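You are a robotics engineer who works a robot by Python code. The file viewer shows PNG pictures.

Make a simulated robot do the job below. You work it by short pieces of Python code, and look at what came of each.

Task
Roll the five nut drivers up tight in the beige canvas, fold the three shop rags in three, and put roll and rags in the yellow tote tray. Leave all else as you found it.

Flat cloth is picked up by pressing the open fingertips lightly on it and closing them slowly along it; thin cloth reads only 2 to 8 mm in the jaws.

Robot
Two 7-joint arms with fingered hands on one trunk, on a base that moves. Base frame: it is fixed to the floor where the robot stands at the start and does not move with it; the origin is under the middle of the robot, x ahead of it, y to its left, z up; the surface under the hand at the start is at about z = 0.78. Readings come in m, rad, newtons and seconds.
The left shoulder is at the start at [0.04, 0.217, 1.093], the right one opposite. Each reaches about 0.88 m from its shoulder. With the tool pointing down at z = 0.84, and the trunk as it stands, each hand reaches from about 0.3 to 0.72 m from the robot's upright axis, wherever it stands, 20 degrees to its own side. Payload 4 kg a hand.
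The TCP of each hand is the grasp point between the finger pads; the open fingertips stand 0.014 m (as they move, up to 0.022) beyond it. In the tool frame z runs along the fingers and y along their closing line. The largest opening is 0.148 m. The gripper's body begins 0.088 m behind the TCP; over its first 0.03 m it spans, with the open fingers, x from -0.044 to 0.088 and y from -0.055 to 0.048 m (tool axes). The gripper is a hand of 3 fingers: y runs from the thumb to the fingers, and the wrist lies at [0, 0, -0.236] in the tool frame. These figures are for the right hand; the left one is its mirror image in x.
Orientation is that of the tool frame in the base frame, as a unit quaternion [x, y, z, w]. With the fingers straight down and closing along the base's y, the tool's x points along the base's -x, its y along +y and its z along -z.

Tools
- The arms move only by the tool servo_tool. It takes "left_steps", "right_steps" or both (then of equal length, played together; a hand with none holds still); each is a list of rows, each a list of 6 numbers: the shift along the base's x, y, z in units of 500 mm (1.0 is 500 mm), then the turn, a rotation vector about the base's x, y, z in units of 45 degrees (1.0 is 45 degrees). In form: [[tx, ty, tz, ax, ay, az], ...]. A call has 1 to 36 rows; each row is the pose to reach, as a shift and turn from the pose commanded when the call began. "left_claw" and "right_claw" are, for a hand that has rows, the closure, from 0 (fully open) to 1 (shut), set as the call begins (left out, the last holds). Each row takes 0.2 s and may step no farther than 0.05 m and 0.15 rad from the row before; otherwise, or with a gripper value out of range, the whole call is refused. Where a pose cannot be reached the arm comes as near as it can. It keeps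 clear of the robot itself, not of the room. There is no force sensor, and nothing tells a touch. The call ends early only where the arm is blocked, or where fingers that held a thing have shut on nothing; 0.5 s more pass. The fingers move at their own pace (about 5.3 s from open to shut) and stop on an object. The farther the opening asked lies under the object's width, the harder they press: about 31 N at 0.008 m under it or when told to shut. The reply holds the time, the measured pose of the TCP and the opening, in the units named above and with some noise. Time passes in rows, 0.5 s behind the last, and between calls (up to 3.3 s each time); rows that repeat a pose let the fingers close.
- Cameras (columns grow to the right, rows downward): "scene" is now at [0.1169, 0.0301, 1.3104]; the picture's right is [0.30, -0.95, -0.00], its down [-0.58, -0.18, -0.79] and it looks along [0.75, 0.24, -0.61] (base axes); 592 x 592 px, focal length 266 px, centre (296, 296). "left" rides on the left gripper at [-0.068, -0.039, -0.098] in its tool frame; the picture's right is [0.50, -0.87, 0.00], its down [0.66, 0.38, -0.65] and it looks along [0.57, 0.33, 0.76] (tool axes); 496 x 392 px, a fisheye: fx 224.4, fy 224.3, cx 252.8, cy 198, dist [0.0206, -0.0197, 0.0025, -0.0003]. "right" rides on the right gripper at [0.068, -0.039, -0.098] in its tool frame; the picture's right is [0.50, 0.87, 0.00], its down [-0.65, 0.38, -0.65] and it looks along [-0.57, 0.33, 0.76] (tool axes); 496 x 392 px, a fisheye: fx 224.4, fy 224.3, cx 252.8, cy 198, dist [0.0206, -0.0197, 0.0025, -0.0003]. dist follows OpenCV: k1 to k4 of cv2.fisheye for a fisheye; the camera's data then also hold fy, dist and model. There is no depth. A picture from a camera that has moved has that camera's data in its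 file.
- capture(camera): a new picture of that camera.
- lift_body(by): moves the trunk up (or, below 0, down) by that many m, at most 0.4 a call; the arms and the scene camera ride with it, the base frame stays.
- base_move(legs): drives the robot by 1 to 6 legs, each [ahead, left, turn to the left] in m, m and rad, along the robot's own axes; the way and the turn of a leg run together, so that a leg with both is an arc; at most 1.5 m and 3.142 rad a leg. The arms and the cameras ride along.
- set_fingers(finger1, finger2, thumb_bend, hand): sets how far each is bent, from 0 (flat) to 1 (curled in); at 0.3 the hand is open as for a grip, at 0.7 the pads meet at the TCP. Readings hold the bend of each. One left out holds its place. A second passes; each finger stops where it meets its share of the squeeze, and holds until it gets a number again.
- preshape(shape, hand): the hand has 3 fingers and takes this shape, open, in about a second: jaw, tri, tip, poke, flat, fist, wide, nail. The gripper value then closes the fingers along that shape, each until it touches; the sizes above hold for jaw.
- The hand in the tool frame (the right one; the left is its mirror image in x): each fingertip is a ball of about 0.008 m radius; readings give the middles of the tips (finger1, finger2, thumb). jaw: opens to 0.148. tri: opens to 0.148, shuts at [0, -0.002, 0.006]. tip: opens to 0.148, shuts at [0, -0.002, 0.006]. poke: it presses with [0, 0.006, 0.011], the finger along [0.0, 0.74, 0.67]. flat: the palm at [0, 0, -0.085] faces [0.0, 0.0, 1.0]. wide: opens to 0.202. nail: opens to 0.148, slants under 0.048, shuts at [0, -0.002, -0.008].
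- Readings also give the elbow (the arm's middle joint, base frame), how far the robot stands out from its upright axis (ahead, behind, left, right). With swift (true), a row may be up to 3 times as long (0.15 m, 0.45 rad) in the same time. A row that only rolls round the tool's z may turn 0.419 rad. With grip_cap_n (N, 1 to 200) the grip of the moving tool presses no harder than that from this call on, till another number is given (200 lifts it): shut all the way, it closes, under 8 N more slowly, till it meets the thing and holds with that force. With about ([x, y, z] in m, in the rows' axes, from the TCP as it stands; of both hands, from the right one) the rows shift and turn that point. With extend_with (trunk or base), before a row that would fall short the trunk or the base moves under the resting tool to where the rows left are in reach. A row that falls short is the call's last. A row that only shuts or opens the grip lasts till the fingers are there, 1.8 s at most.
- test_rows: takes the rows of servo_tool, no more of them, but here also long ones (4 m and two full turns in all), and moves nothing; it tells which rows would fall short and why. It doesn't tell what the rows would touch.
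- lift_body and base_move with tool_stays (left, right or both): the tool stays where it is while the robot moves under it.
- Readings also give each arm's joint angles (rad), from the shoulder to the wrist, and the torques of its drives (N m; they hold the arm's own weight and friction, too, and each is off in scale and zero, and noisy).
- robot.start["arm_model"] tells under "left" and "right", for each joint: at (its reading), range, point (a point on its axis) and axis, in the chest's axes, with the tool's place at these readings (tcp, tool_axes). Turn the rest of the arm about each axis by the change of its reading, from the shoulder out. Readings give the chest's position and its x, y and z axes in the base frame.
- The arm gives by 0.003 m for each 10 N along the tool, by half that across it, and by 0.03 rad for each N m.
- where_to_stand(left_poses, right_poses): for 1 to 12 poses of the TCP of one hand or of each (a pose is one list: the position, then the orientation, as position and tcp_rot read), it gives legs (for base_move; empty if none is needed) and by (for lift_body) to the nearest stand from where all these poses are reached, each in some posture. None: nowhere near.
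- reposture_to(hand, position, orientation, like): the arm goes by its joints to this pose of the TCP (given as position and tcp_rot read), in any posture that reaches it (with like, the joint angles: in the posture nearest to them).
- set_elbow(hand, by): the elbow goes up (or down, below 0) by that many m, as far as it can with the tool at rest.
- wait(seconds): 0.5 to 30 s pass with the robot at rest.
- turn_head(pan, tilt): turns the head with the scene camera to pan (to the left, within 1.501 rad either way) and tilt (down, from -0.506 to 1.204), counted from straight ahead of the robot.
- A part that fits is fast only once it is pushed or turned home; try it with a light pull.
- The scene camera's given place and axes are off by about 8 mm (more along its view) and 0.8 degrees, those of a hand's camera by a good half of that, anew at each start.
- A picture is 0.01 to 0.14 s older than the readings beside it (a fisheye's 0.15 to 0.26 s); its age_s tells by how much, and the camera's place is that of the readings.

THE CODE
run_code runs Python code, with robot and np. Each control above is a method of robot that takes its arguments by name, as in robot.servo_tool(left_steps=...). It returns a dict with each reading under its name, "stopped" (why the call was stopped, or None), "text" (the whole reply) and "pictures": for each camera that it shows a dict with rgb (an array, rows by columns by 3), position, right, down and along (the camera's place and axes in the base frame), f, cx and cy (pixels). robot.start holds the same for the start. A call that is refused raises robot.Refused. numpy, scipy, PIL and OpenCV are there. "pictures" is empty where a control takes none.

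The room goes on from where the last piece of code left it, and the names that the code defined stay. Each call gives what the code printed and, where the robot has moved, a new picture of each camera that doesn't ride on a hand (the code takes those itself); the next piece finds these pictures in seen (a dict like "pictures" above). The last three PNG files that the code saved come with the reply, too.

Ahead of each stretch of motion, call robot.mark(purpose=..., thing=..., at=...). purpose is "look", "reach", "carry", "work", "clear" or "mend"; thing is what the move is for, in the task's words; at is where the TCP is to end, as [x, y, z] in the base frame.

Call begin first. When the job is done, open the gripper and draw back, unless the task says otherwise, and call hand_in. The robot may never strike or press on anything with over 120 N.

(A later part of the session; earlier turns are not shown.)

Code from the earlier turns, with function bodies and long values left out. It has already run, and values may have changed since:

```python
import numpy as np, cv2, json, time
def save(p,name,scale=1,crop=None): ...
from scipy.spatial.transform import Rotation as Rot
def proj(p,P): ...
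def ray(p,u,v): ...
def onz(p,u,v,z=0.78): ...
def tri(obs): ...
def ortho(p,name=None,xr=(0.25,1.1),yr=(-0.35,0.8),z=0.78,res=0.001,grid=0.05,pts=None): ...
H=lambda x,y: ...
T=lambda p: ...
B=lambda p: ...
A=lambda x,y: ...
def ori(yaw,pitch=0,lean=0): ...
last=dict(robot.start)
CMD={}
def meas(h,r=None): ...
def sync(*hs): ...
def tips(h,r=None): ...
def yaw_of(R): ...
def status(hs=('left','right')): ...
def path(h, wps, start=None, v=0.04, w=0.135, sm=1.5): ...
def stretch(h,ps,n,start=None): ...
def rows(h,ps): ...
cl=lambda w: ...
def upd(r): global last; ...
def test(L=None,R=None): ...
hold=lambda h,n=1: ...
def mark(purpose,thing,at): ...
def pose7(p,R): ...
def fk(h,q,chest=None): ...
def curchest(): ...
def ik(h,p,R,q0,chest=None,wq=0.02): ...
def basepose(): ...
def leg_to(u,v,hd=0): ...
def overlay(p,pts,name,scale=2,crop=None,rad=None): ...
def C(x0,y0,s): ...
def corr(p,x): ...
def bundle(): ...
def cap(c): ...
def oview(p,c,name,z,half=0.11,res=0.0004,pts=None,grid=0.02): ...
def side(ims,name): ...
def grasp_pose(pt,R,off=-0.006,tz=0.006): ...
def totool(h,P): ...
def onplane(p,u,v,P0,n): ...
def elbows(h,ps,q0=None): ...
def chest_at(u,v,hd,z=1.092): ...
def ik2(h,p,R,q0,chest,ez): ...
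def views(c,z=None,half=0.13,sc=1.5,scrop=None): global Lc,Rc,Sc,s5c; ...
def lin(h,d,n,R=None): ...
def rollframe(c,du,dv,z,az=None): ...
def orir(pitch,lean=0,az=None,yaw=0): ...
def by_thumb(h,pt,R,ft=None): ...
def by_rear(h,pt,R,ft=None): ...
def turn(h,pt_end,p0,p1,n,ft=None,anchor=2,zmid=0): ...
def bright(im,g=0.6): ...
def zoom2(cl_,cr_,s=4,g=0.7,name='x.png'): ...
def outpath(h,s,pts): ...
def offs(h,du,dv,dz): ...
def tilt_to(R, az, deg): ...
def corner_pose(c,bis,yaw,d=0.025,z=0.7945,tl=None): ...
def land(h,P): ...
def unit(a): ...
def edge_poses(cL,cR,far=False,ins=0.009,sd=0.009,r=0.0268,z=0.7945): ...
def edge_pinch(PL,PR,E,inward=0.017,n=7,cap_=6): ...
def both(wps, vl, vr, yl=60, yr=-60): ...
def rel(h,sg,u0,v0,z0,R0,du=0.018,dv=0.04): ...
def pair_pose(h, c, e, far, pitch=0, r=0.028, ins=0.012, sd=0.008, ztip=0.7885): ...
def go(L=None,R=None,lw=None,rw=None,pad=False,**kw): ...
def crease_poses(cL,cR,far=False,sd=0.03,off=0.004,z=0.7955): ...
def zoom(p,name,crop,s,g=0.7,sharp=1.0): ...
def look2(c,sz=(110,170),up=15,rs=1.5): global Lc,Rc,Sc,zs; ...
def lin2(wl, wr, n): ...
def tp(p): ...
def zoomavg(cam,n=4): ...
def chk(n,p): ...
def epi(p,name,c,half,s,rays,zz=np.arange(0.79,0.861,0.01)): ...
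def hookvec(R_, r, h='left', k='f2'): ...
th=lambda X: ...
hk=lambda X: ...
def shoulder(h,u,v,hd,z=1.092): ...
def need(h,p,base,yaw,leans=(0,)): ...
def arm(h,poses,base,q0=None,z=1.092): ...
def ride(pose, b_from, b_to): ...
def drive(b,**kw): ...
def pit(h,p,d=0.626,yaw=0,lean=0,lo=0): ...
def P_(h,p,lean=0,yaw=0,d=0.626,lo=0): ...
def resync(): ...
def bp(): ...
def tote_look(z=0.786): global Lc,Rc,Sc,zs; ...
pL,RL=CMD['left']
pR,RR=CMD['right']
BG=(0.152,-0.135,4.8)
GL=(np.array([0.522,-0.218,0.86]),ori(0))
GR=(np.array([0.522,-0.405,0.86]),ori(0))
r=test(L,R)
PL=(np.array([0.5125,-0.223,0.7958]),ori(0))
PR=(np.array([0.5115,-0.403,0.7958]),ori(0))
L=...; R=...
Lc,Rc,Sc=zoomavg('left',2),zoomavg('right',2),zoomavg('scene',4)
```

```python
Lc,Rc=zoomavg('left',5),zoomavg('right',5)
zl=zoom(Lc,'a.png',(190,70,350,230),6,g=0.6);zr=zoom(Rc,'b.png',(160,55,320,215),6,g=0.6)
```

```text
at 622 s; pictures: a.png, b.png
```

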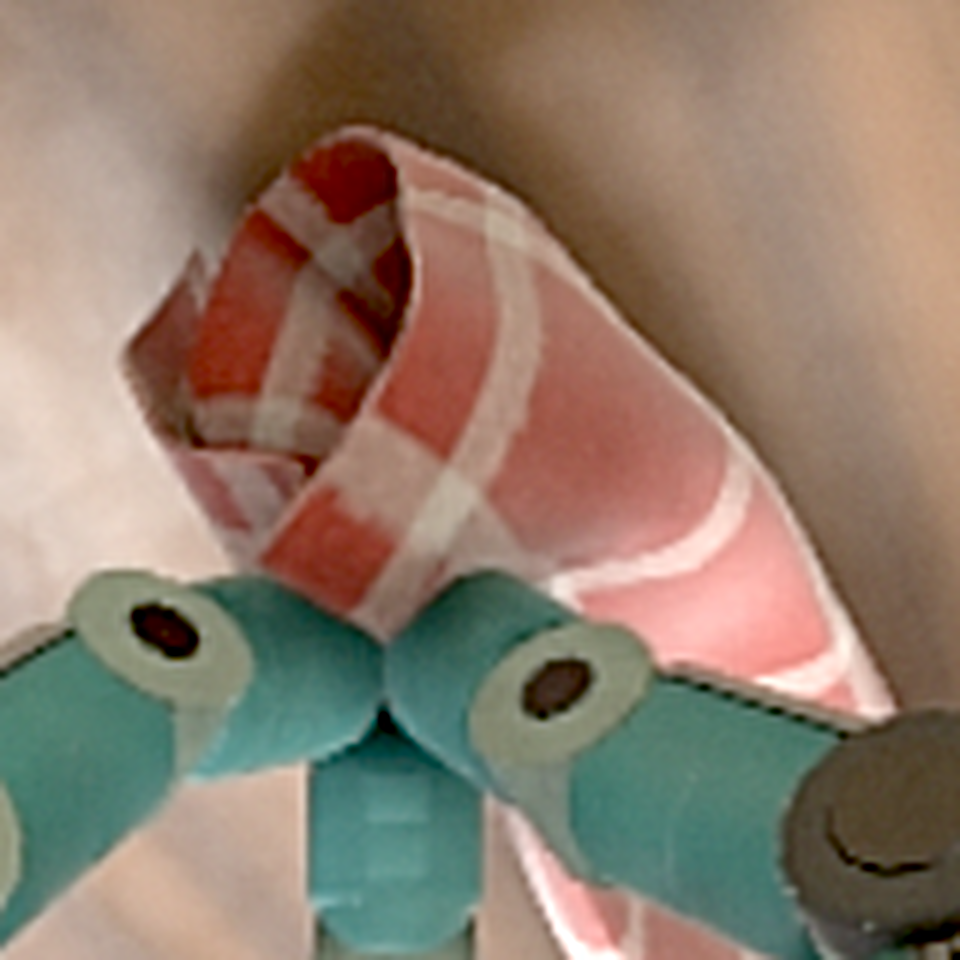

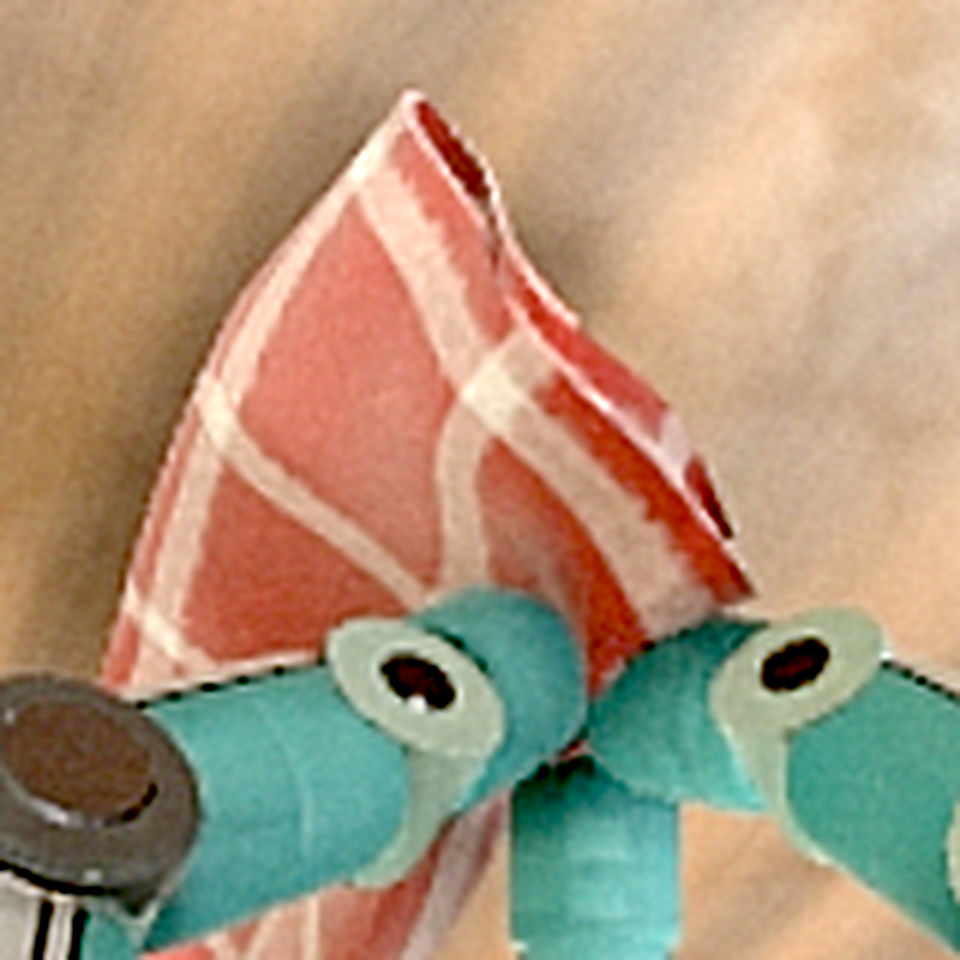

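```python
b0=bp();BT=(0.158,0.008,4.8)
HL=((0.88,0.232,1.0),ori(0,21));HR=((0.88,0.055,1.0),ori(0,22,5))
hl,hr=ride(HL,BT,b0),ride(HR,BT,b0)
print(hl[0],hr[0],arm('left',[HL],BT).round(3),arm('right',[HR],BT).round(3))
L,R=lin2([((0.59,-0.20,0.94),ori(0,6)),((0.66,-0.13,0.99),ori(0,8)),hl],[((0.59,-0.377,0.94),ori(0,6)),((0.66,-0.307,0.99),ori(0,8)),hr],[3,4,11])
r=test(L,R)
if 'every row' in r['text']:
    go(L,R)
    e=ride((T(last['left_elbow']),Rot.identity()),b0,BT)[0];print('elbow after',e)
    status()
    Sc=cap('scene')
    zs=zoom(Sc,'s.png',(180,160,350,310),7,g=1.0)
```

```text
[0.8786 0.0848 1.    ] [ 0.8784 -0.0922  1.    ] [[ 0.527  0.301  1.183  0.624  0.     0.     1.835  0.203 -1.806  0.658 -1.866  1.584 -0.104]] [[ 0.562 -0.12   1.179  0.631  0.     0.     1.825 -0.073 -1.783  0.547 -1.886  1.577  0.223]]
every row is in reach
left fingertips at the last pose, as now bent (base frame): [[0.763, 0.438, 0.993], [0.77, 0.425, 0.992], [0.778, 0.437, 0.998]]
right fingertips at the last pose, as now bent (base frame): [[0.84, 0.268, 0.992], [0.834, 0.279, 0.994], [0.851, 0.277, 0.999]]
elbow after [0.5217 0.3166 1.194 ]
left p [0.8783 0.0844 1.0011] err [-0.3 -0.4  1.1] rerr [-0.  -0.5 -0.7] yaw -1 z [ 0.37 -0.   -0.93] w 0.0 elb [0.52  0.17  1.194]
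    q [1.874, 0.236, -1.852, 0.759, -1.822, 1.543, -0.04] tq [20.31, 1.22, 5.51, -3.25, -0.62, -0.21, 0.0] bend [0.69, 0.69, 0.7]
    tips [[0.8757, 0.091, 0.9932], [0.876, 0.0763, 0.993], [0.887, 0.0847, 0.9983]]
right p [ 0.8782 -0.0924  0.9993] err [-0.3 -0.2 -0.7] rerr [-0.1 -0.2 -0.1] yaw -0 z [ 0.38  0.08 -0.92] w 0.004 elb [ 0.562 -0.282  1.188]
    q [1.854, -0.023, -1.799, 0.668, -1.88, 1.555, 0.304] tq [21.59, 1.47, 4.02, -1.37, -0.28, -0.54, 0.03] bend [0.71, 0.69, 0.68]
    tips [[0.8778, -0.0956, 0.9923], [0.8758, -0.0826, 0.9939], [0.89, -0.0917, 0.9983]]
t 627.3 stopped None chest [ 0.163 -0.135  1.092]
at 627 s; pictures: scene, s.png
```

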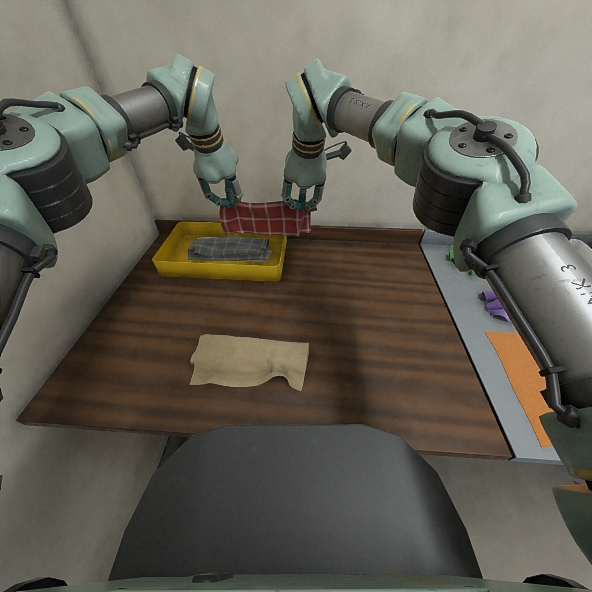

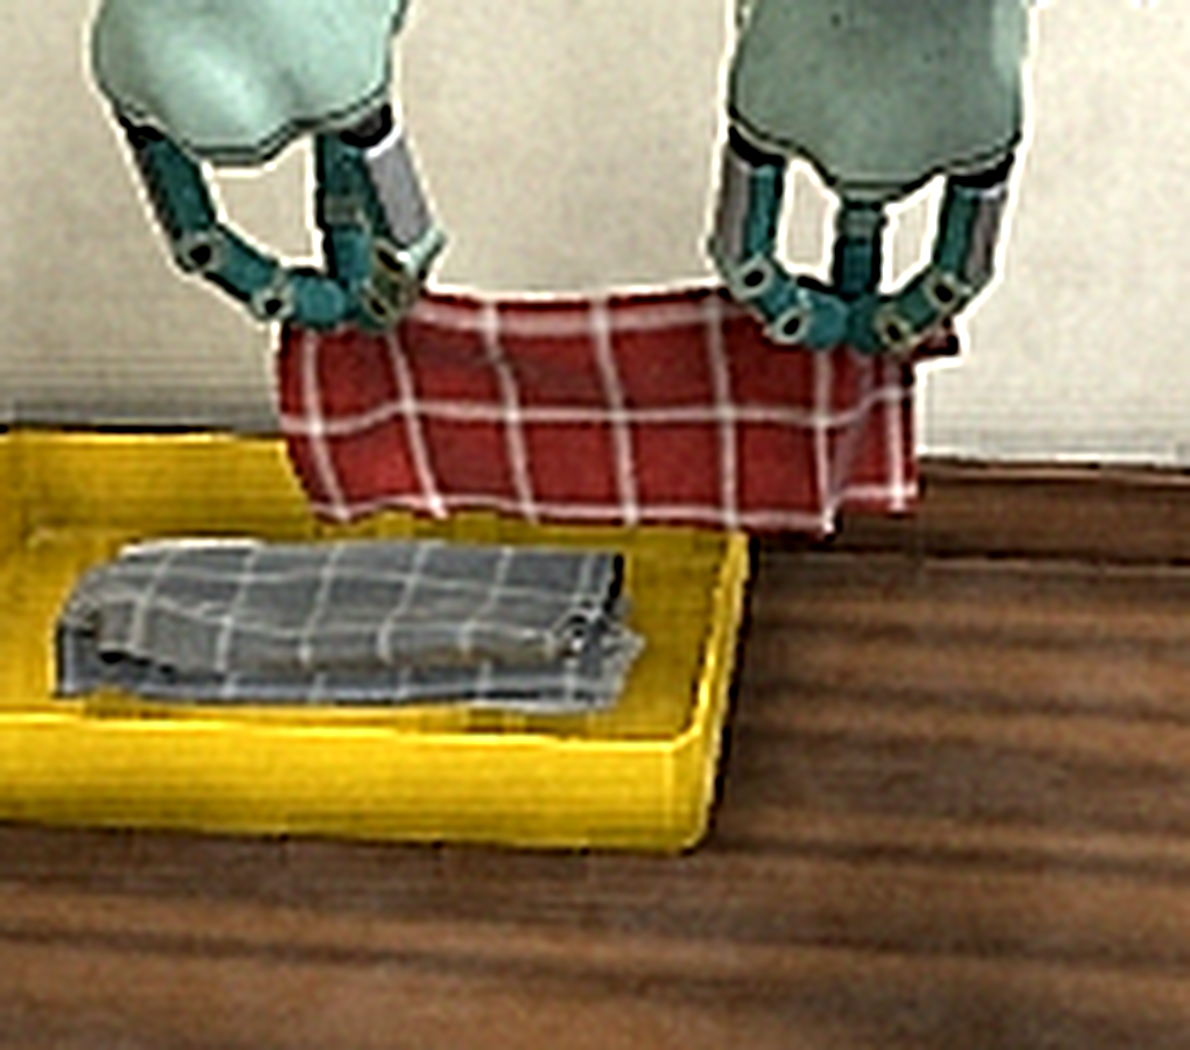

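```python
drive(BT);resync()
status()
Lc,Rc,Sc=zoomavg('left',3),zoomavg('right',3),zoomavg('scene',6)
zs=zoom(Sc,'s.png',(195,170,335,290),8,g=0.8)
zl=zoom(Lc,'a.png',(170,50,350,230),5.5,g=0.7);zr=zoom(Rc,'b.png',(170,50,350,230),5.5,g=0.7)
```

```text
base [0.1593 0.0101 4.8625] None
left p [0.8795 0.2302 1.0011] err [0. 0. 0.] rerr [0. 0. 0.] yaw -1 z [ 0.36 -0.01 -0.93] w 0.0 elb [0.521 0.315 1.194]
    q [1.874, 0.236, -1.852, 0.757, -1.822, 1.545, -0.04] tq [18.85, 0.6, 5.26, -3.57, -0.53, -0.27, -0.12] bend [0.69, 0.69, 0.7]
    tips [[0.8769, 0.2368, 0.9932], [0.8771, 0.2221, 0.9931], [0.8882, 0.2305, 0.9983]]
right p [0.8792 0.0529 0.9995] err [0. 0. 0.] rerr [-0.3 -0.1 -0.3] yaw -0 z [ 0.37  0.08 -0.92] w 0.004 elb [ 0.563 -0.136  1.189]
    q [1.855, -0.024, -1.803, 0.665, -1.88, 1.56, 0.298] tq [21.75, 1.29, 3.99, -2.26, -0.17, -0.45, -0.02] bend [0.71, 0.69, 0.68]
    tips [[0.8788, 0.0497, 0.9926], [0.8769, 0.0627, 0.9941], [0.8911, 0.0537, 0.9984]]
t 629.8 stopped None chest [0.164 0.011 1.092]
at 630 s; pictures: scene, s.png, a.png, b.png
```

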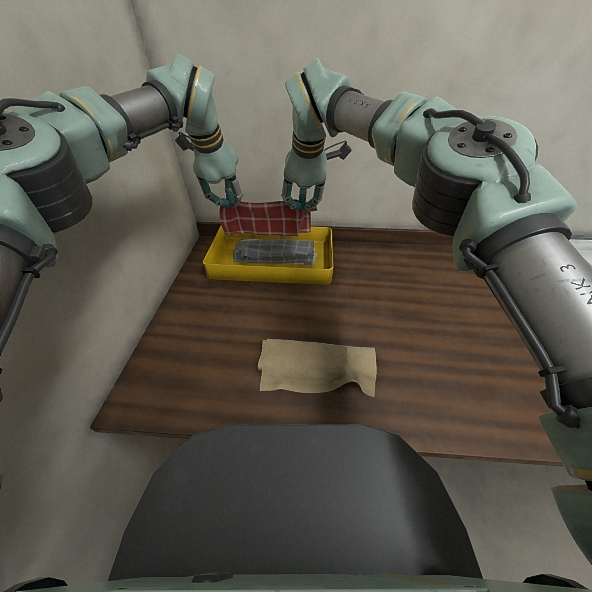

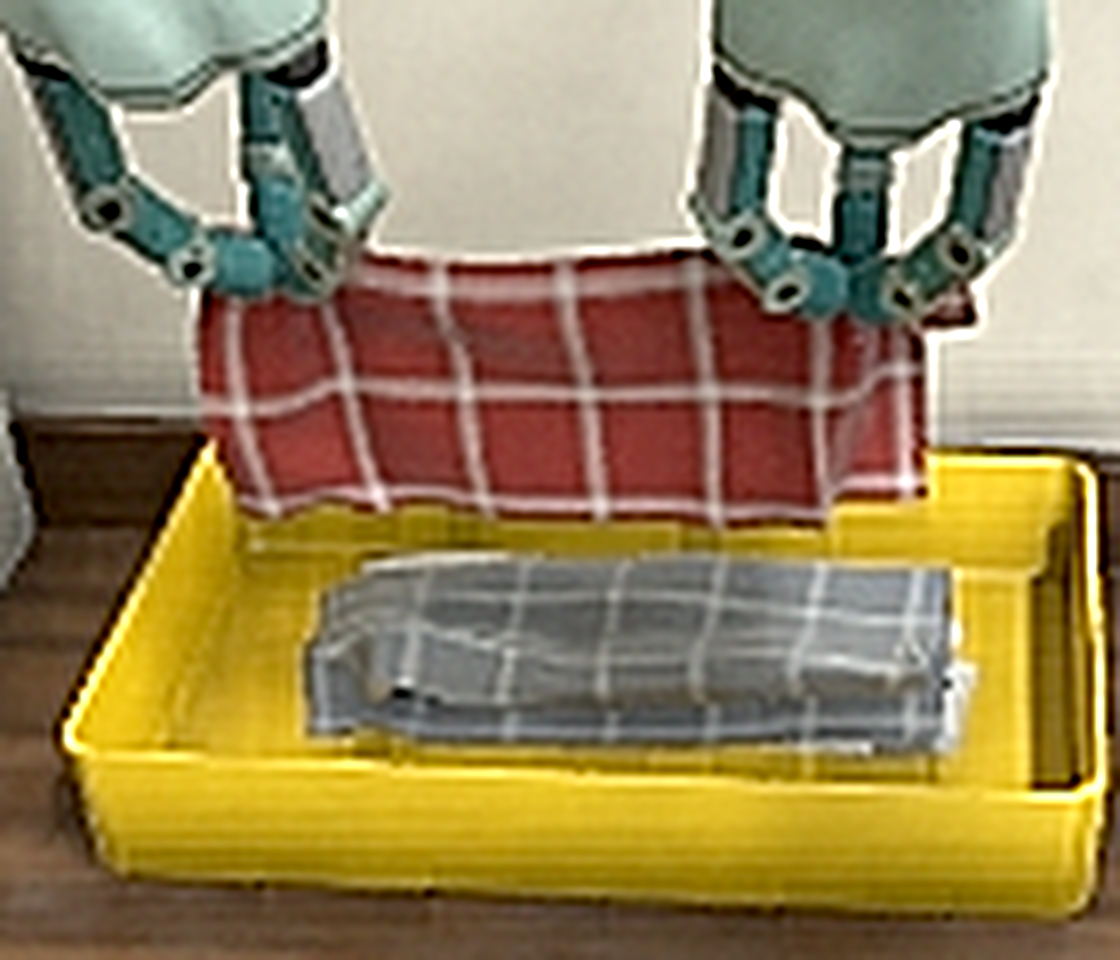

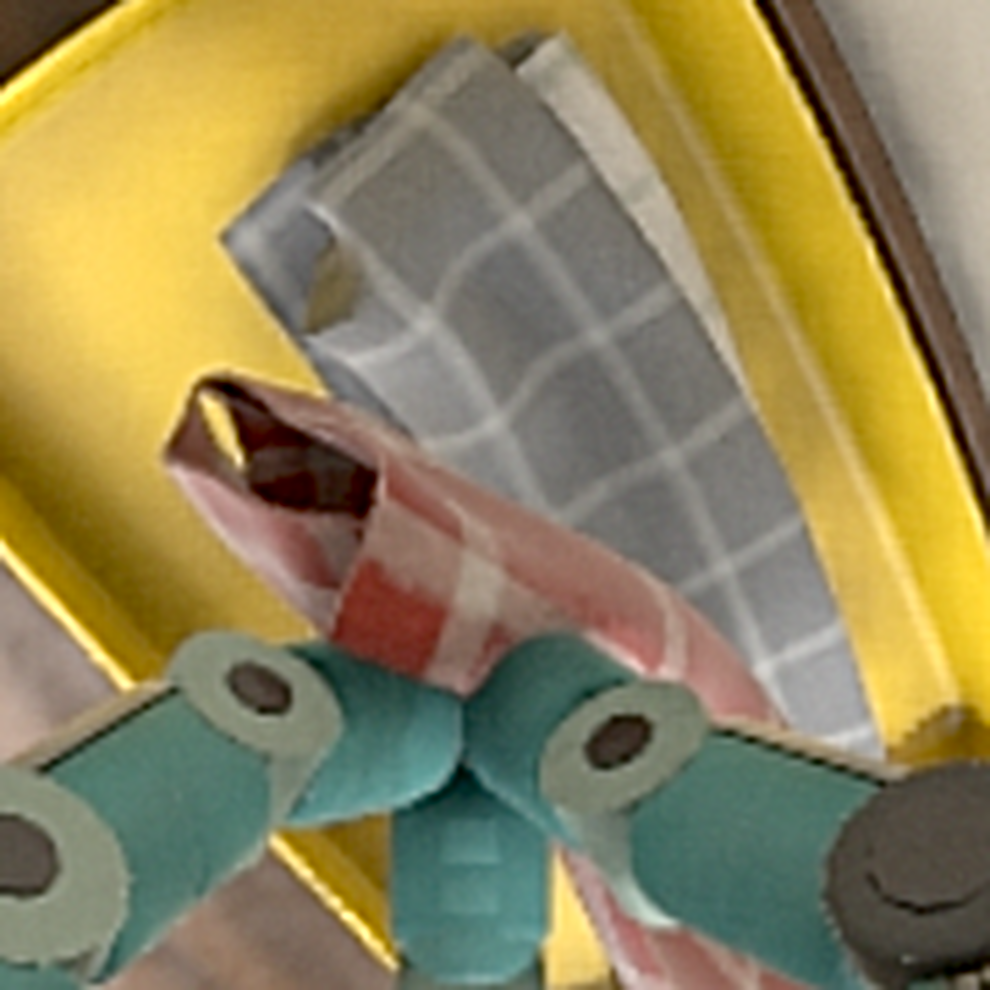

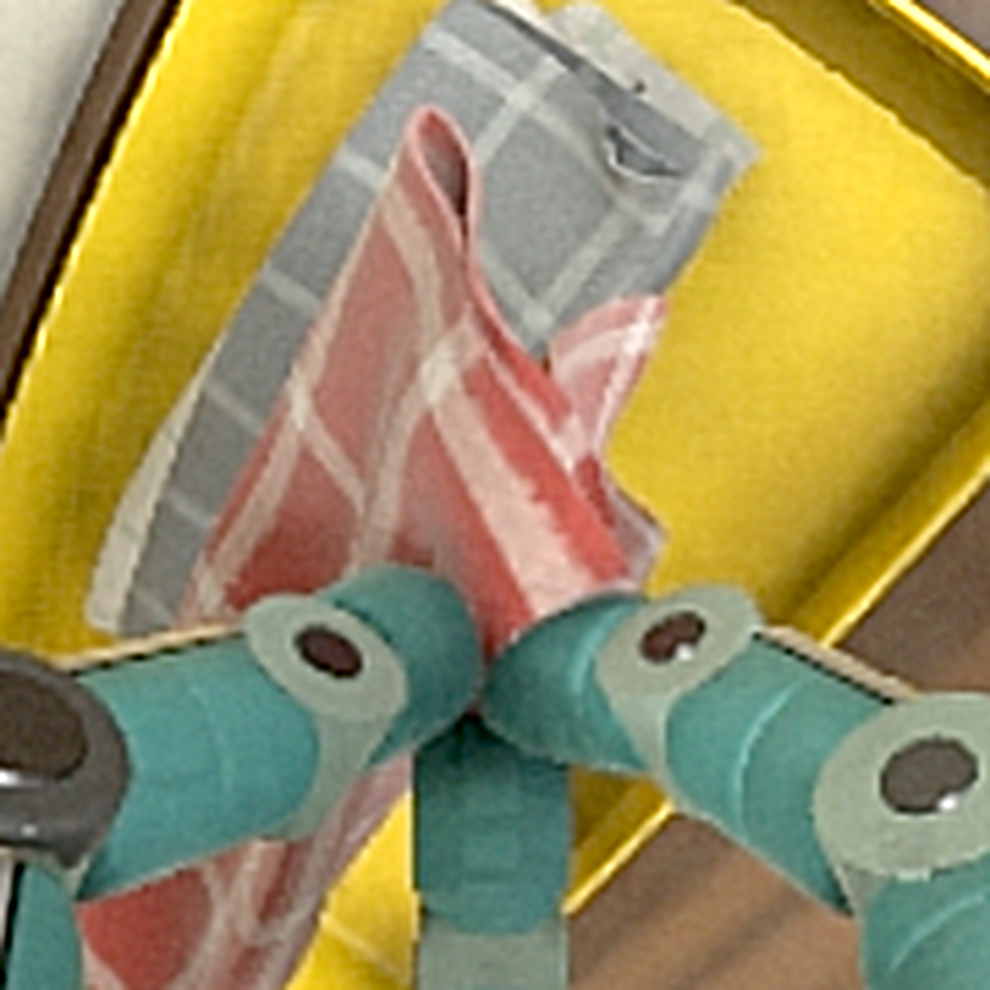

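```python
print('BL',tri([(Sc,*zs(240,510)),(Lc,*zl(200,385))]))
print('BR',tri([(Sc,*zs(928,497)),(Rc,*zr(665,300))]))
print('crease R',tri([(Sc,*zs(975,322)),(Rc,*zr(428,107))]))
print('grey ridge',tri([(Sc,*zs(415,635)),(Lc,*zl(430,320))]),tri([(Sc,*zs(425,595)),(Lc,*zl(522,215))]),tri([(Sc,*zs(520,597)),(Lc,*zl(600,335))]))
vl,vr=0.2325,0.0555
WL=[(0.965,vl,0.935),(0.978,vl,0.900),(0.955,vl,0.872),(0.922,vl+0.001,0.846)]
WR=[(0.957,vr,0.935),(0.968,vr,0.900),(0.950,vr,0.872),(0.922,vr-0.001,0.846)]
wl=[P_('left',p,d=0.627) for p in WL];wr=[P_('right',p,6,d=0.629) for p in WR]
L,R=lin2(wl,wr,[5,2,3,3])
r=test(L,R)
```

```text
BL (array([0.8806, 0.2594, 0.9022]), [array([ 0.3, -0.1]), array([-0.8, -0.4])])
BR (array([0.901 , 0.031 , 0.9059]), [array([-0.6, -0.2]), array([ 1.3, -1.2])])
crease R (array([0.9368, 0.0177, 0.9506]), [array([-0.3, -0.1]), array([ 0.7, -0.7])])
grey ridge (array([0.9335, 0.2222, 0.8157]), [array([ 0.4, -0.2]), array([-0.9, -0.4])]) (array([0.9698, 0.2281, 0.8078]), [array([0., 0.]), array([0.1, 0. ])]) (array([0.9714, 0.1901, 0.808 ]), [array([ 0.1, -0. ]), array([-0.1, -0. ])])
every row is in reach
left fingertips at the last pose, as now bent (base frame): [[0.743, 0.593, 0.838], [0.75, 0.579, 0.837], [0.756, 0.591, 0.844]]
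right fingertips at the last pose, as now bent (base frame): [[0.822, 0.421, 0.839], [0.815, 0.432, 0.841], [0.831, 0.43, 0.847]]
at 630 s; pictures: scene
```

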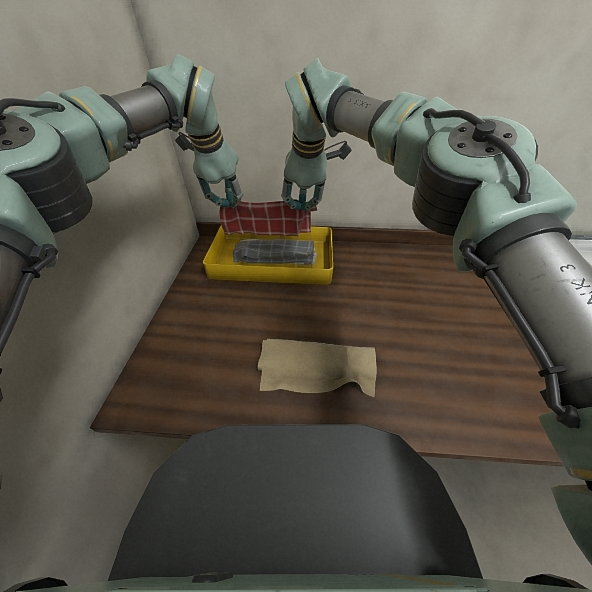

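```python
WL=[(0.965,vl,0.945),(0.985,vl,0.910),(0.962,vl,0.891),(0.938,vl,0.867),(0.921,vl+0.001,0.840)]
WR=[(0.955,vr,0.945),(0.971,vr,0.908),(0.955,vr,0.889),(0.936,vr,0.866),(0.921,vr-0.001,0.840)]
wl=[P_('left',p,d=0.627) for p in WL];wr=[P_('right',p,6,d=0.629) for p in WR]
L,R=lin2(wl,wr,[5,3,2,2,2])
r=test(L,R)
if 'every row' in r['text']:
    go(L,R)
    status()
    tote_look(0.815)
```

```text
every row is in reach
left fingertips at the last pose, as now bent (base frame): [[0.742, 0.592, 0.832], [0.749, 0.579, 0.831], [0.755, 0.59, 0.838]]
right fingertips at the last pose, as now bent (base frame): [[0.821, 0.421, 0.833], [0.814, 0.432, 0.835], [0.83, 0.429, 0.841]]
left p [0.9212 0.2335 0.8396] err [ 0.2  0.  -0.4] rerr [-0.  -0.   0.2] yaw 0 z [ 0.47  0.   -0.88] w 0.0 elb [0.538 0.308 1.088]
    q [1.576, 0.215, -1.808, 0.693, -1.911, 1.14, 0.155] tq [20.62, 1.38, 5.04, -2.26, -0.62, -0.45, 0.03] bend [0.69, 0.69, 0.7]
    tips [[0.9194, 0.2401, 0.8314], [0.9199, 0.2254, 0.8313], [0.9302, 0.2339, 0.8378]]
right p [0.9209 0.0551 0.8399] err [-0.1  0.6 -0.1] rerr [-0.5 -0.3 -0.4] yaw -0 z [ 0.49  0.09 -0.86] w 0.004 elb [ 0.576 -0.133  1.084]
    q [1.566, -0.03, -1.815, 0.644, -2.019, 1.15, 0.529] tq [22.84, -0.7, 4.17, -1.75, -0.11, -0.42, -0.12] bend [0.71, 0.69, 0.68]
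    tips [[0.9214, 0.052, 0.8329], [0.9193, 0.065, 0.8343], [0.9328, 0.0559, 0.8404]]
t 634.3 stopped None chest [0.164 0.011 1.092]
at 634 s; pictures: scene, h.png, s.png, c.png
```

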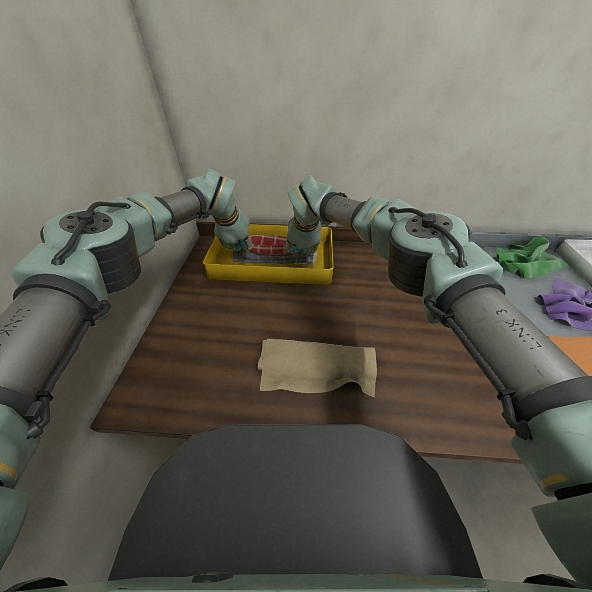

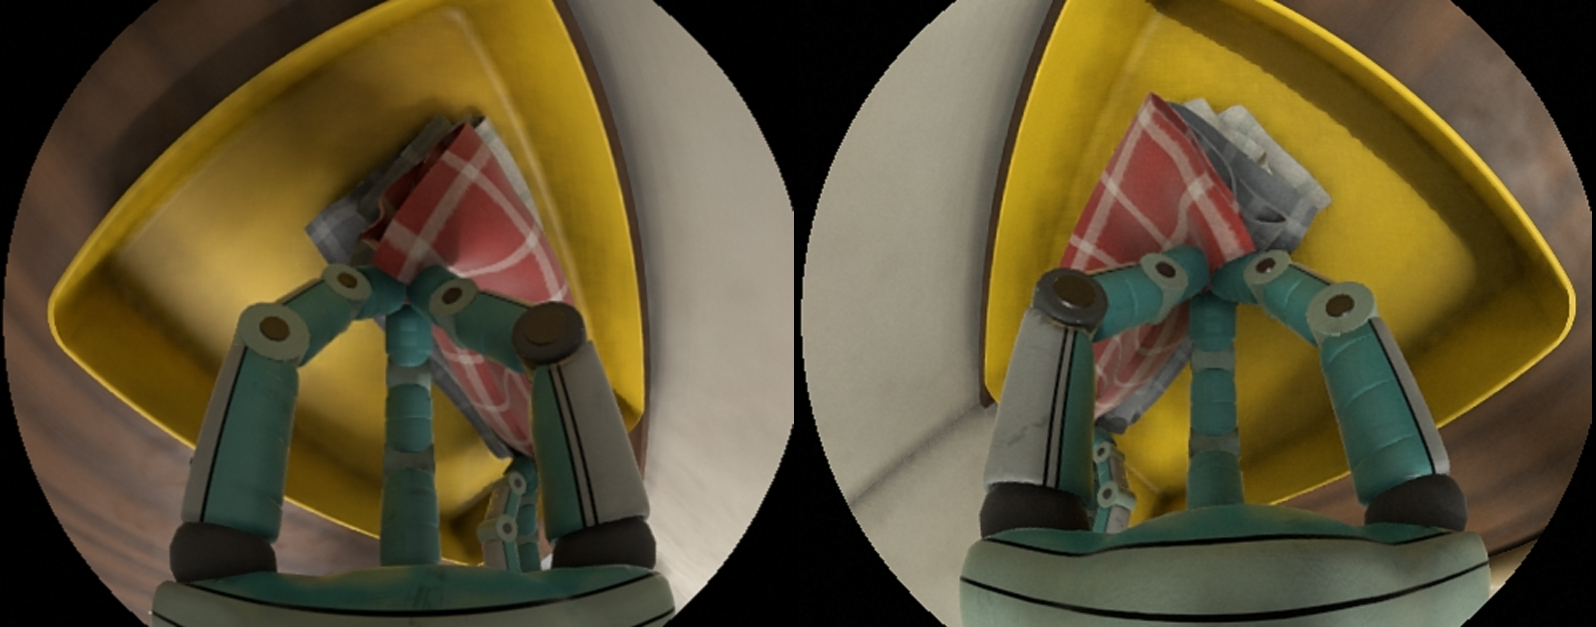

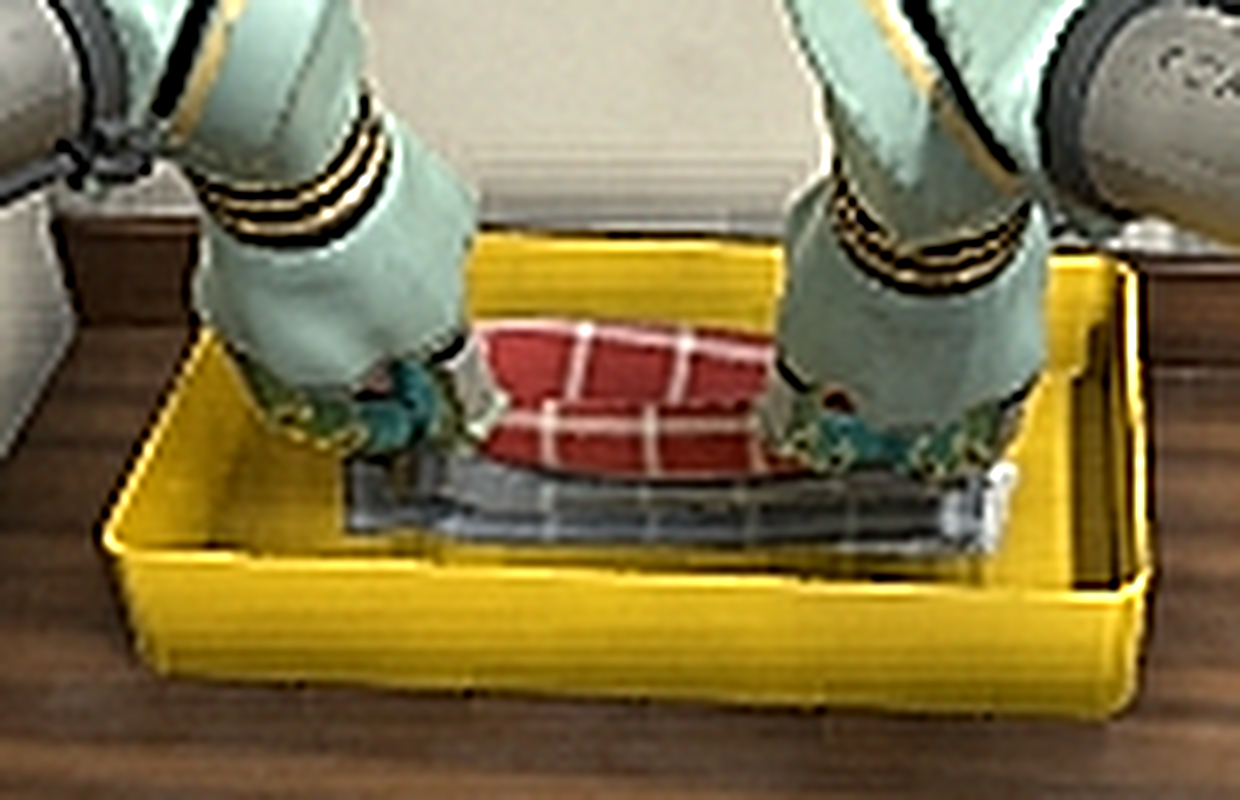

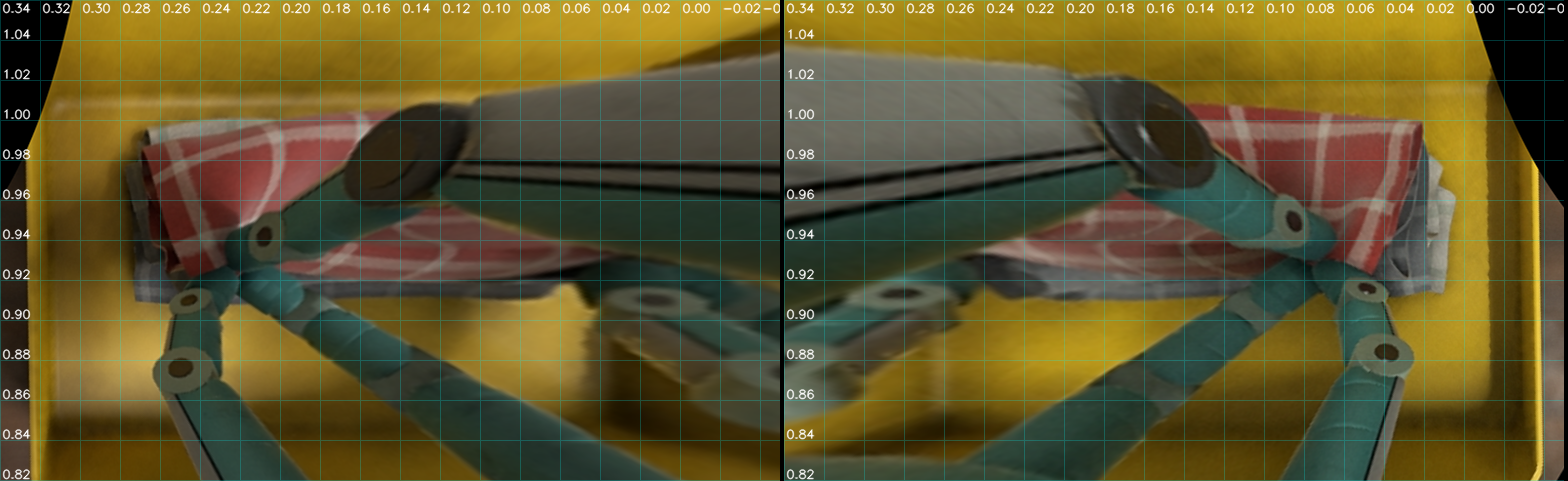

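```python
mark('clear','red shop rag',(0.885,0.215,0.92))
pL,RL=CMD['left'];pR,RR=CMD['right']
L=[(pL+np.array([-0.0019,0.0008,0.0006])*i,RL) for i in range(1,6)]
R=[(pR+np.array([-0.0017,-0.0008,0.0006])*i,RR) for i in range(1,6)]
L+=path('left',[P_('left',(0.902,0.235,0.875),d=0.622),P_('left',(0.875,0.215,0.925),d=0.622)],start=L[-1],v=0.025);R+=path('right',[P_('right',(0.902,0.048,0.875),6),P_('right',(0.872,0.03,0.925),5)],start=R[-1],v=0.025)
go(L,R,lw=0.04,rw=0.04,pad=True)
status()
tote_look(0.815)
zl=zoom(Lc,'s.png',(190,20,400,250),4.5,g=0.8)
```

```text
left p [0.8747 0.2152 0.9246] err [-0.3  0.2 -0.4] rerr [ 0.2 -0.2  0. ] yaw -0 z [ 0.3   0.   -0.95] w 0.0414 elb [0.533 0.306 1.154]
    q [1.763, 0.209, -1.862, 0.768, -1.838, 1.491, 0.037] tq [19.12, 0.9, 4.97, -2.67, -0.45, -0.2, -0.03] bend [0.59, 0.59, 0.58]
    tips [[0.8624, 0.239, 0.9148], [0.8635, 0.1912, 0.914], [0.9023, 0.2158, 0.929]]
right p [0.8723 0.0311 0.9246] err [ 0.3  1.1 -0.4] rerr [-0.5 -0.2 -0.1] yaw 0 z [ 0.27  0.08 -0.96] w 0.0418 elb [ 0.574 -0.151  1.15 ]
    q [1.747, 0.021, -1.815, 0.682, -1.852, 1.539, 0.276] tq [20.97, 0.33, 4.32, -1.91, -0.02, -0.49, -0.09] bend [0.59, 0.59, 0.59]
    tips [[0.8598, 0.0078, 0.9137], [0.8604, 0.0554, 0.9185], [0.9005, 0.031, 0.9269]]
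t 637.9 stopped None chest [0.164 0.011 1.092]
at 638 s; pictures: scene, h.png, c.png, s.png
```

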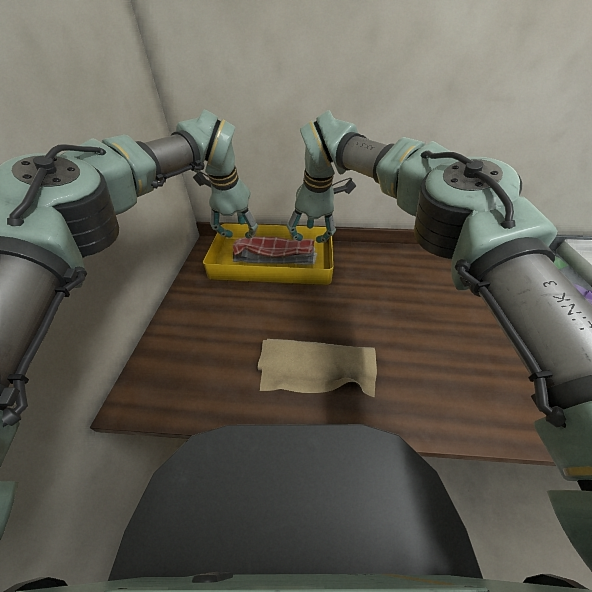

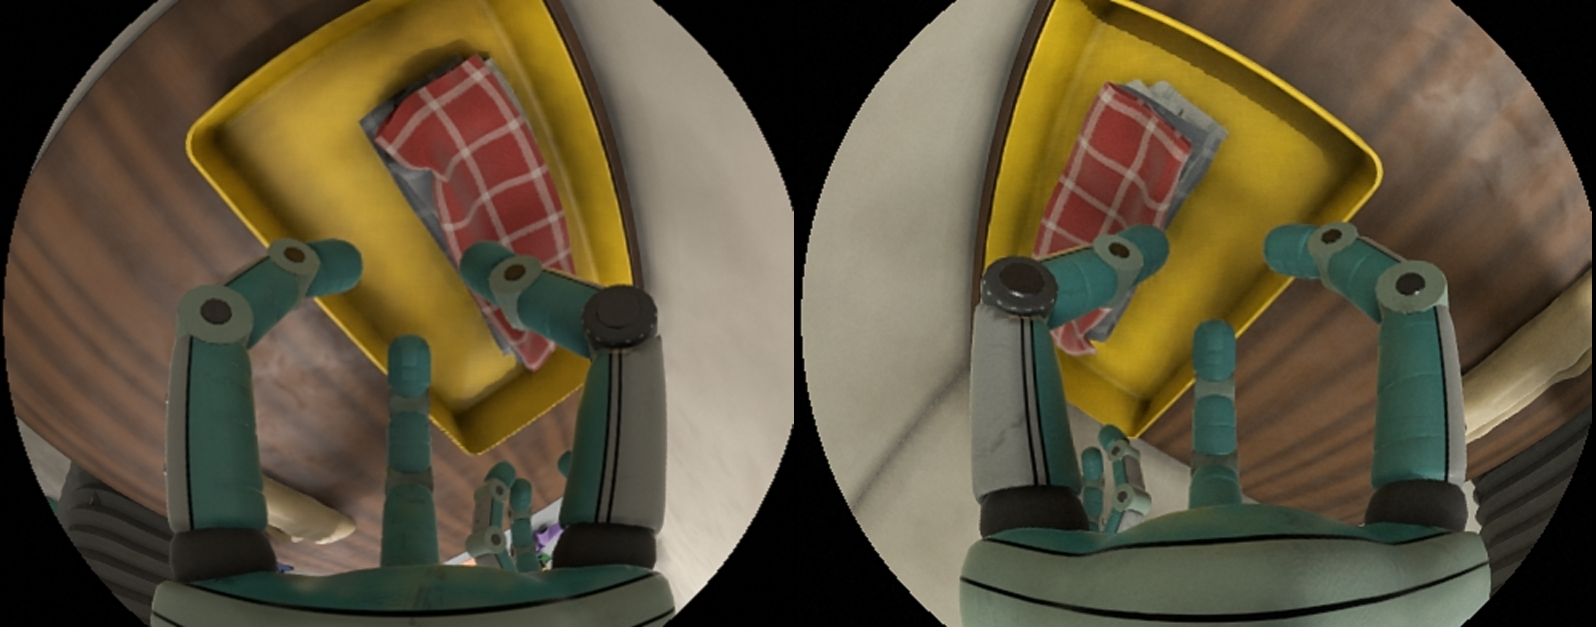

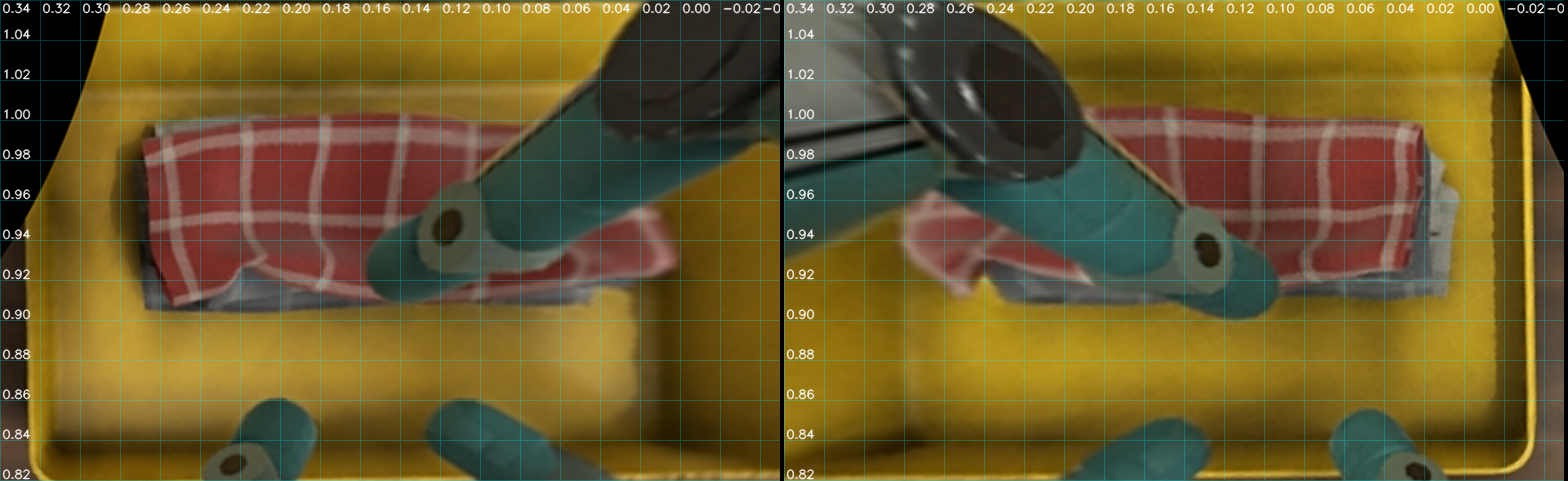

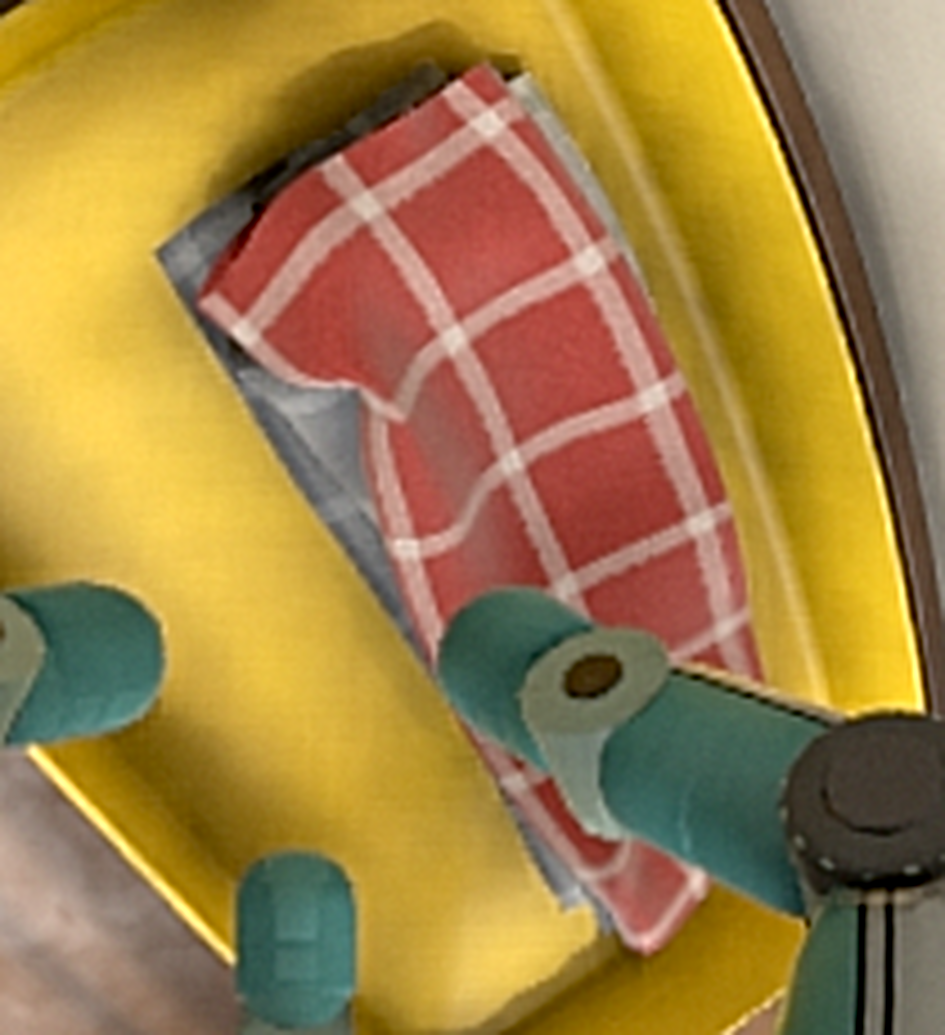

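```python
p,R_=meas('left')
d=np.array([-0.866,0.5,0]);n=np.array([-0.5,-0.866,0])
o=R_.inv().apply(np.array(Lc['position'])-p)
for nm,q in(('knuckle',(212,312)),('distal',(293,256)),('knuckle outer',(176,312)),('base',(215,575))):
    r=R_.inv().apply(ray(Lc,q[0]/1.6,q[1]/1.6));t=(0.009-o@n)/(r@n);X=o+t*r;print(nm,'r',round(X@d,4),'z',round(X[2],4))
Sc=zoomavg('scene',10)
zs=zoom(Sc,'s.png',(245,325,395,410),8,g=1.0)
ortho(Sc,'a.png',(0.46,0.68),(-0.18,0.18),0.795,0.0004,0.02)
zl=zoom(Lc,'b.png',(150,280,240,360),9,g=0.8)
```

```text
knuckle r 0.0543 z -0.0438
distal r 0.0432 z -0.0134
knuckle outer r 0.0611 z -0.0478
base r 0.0383 z -0.0923
at 638 s; pictures: s.png, a.png, b.png
```

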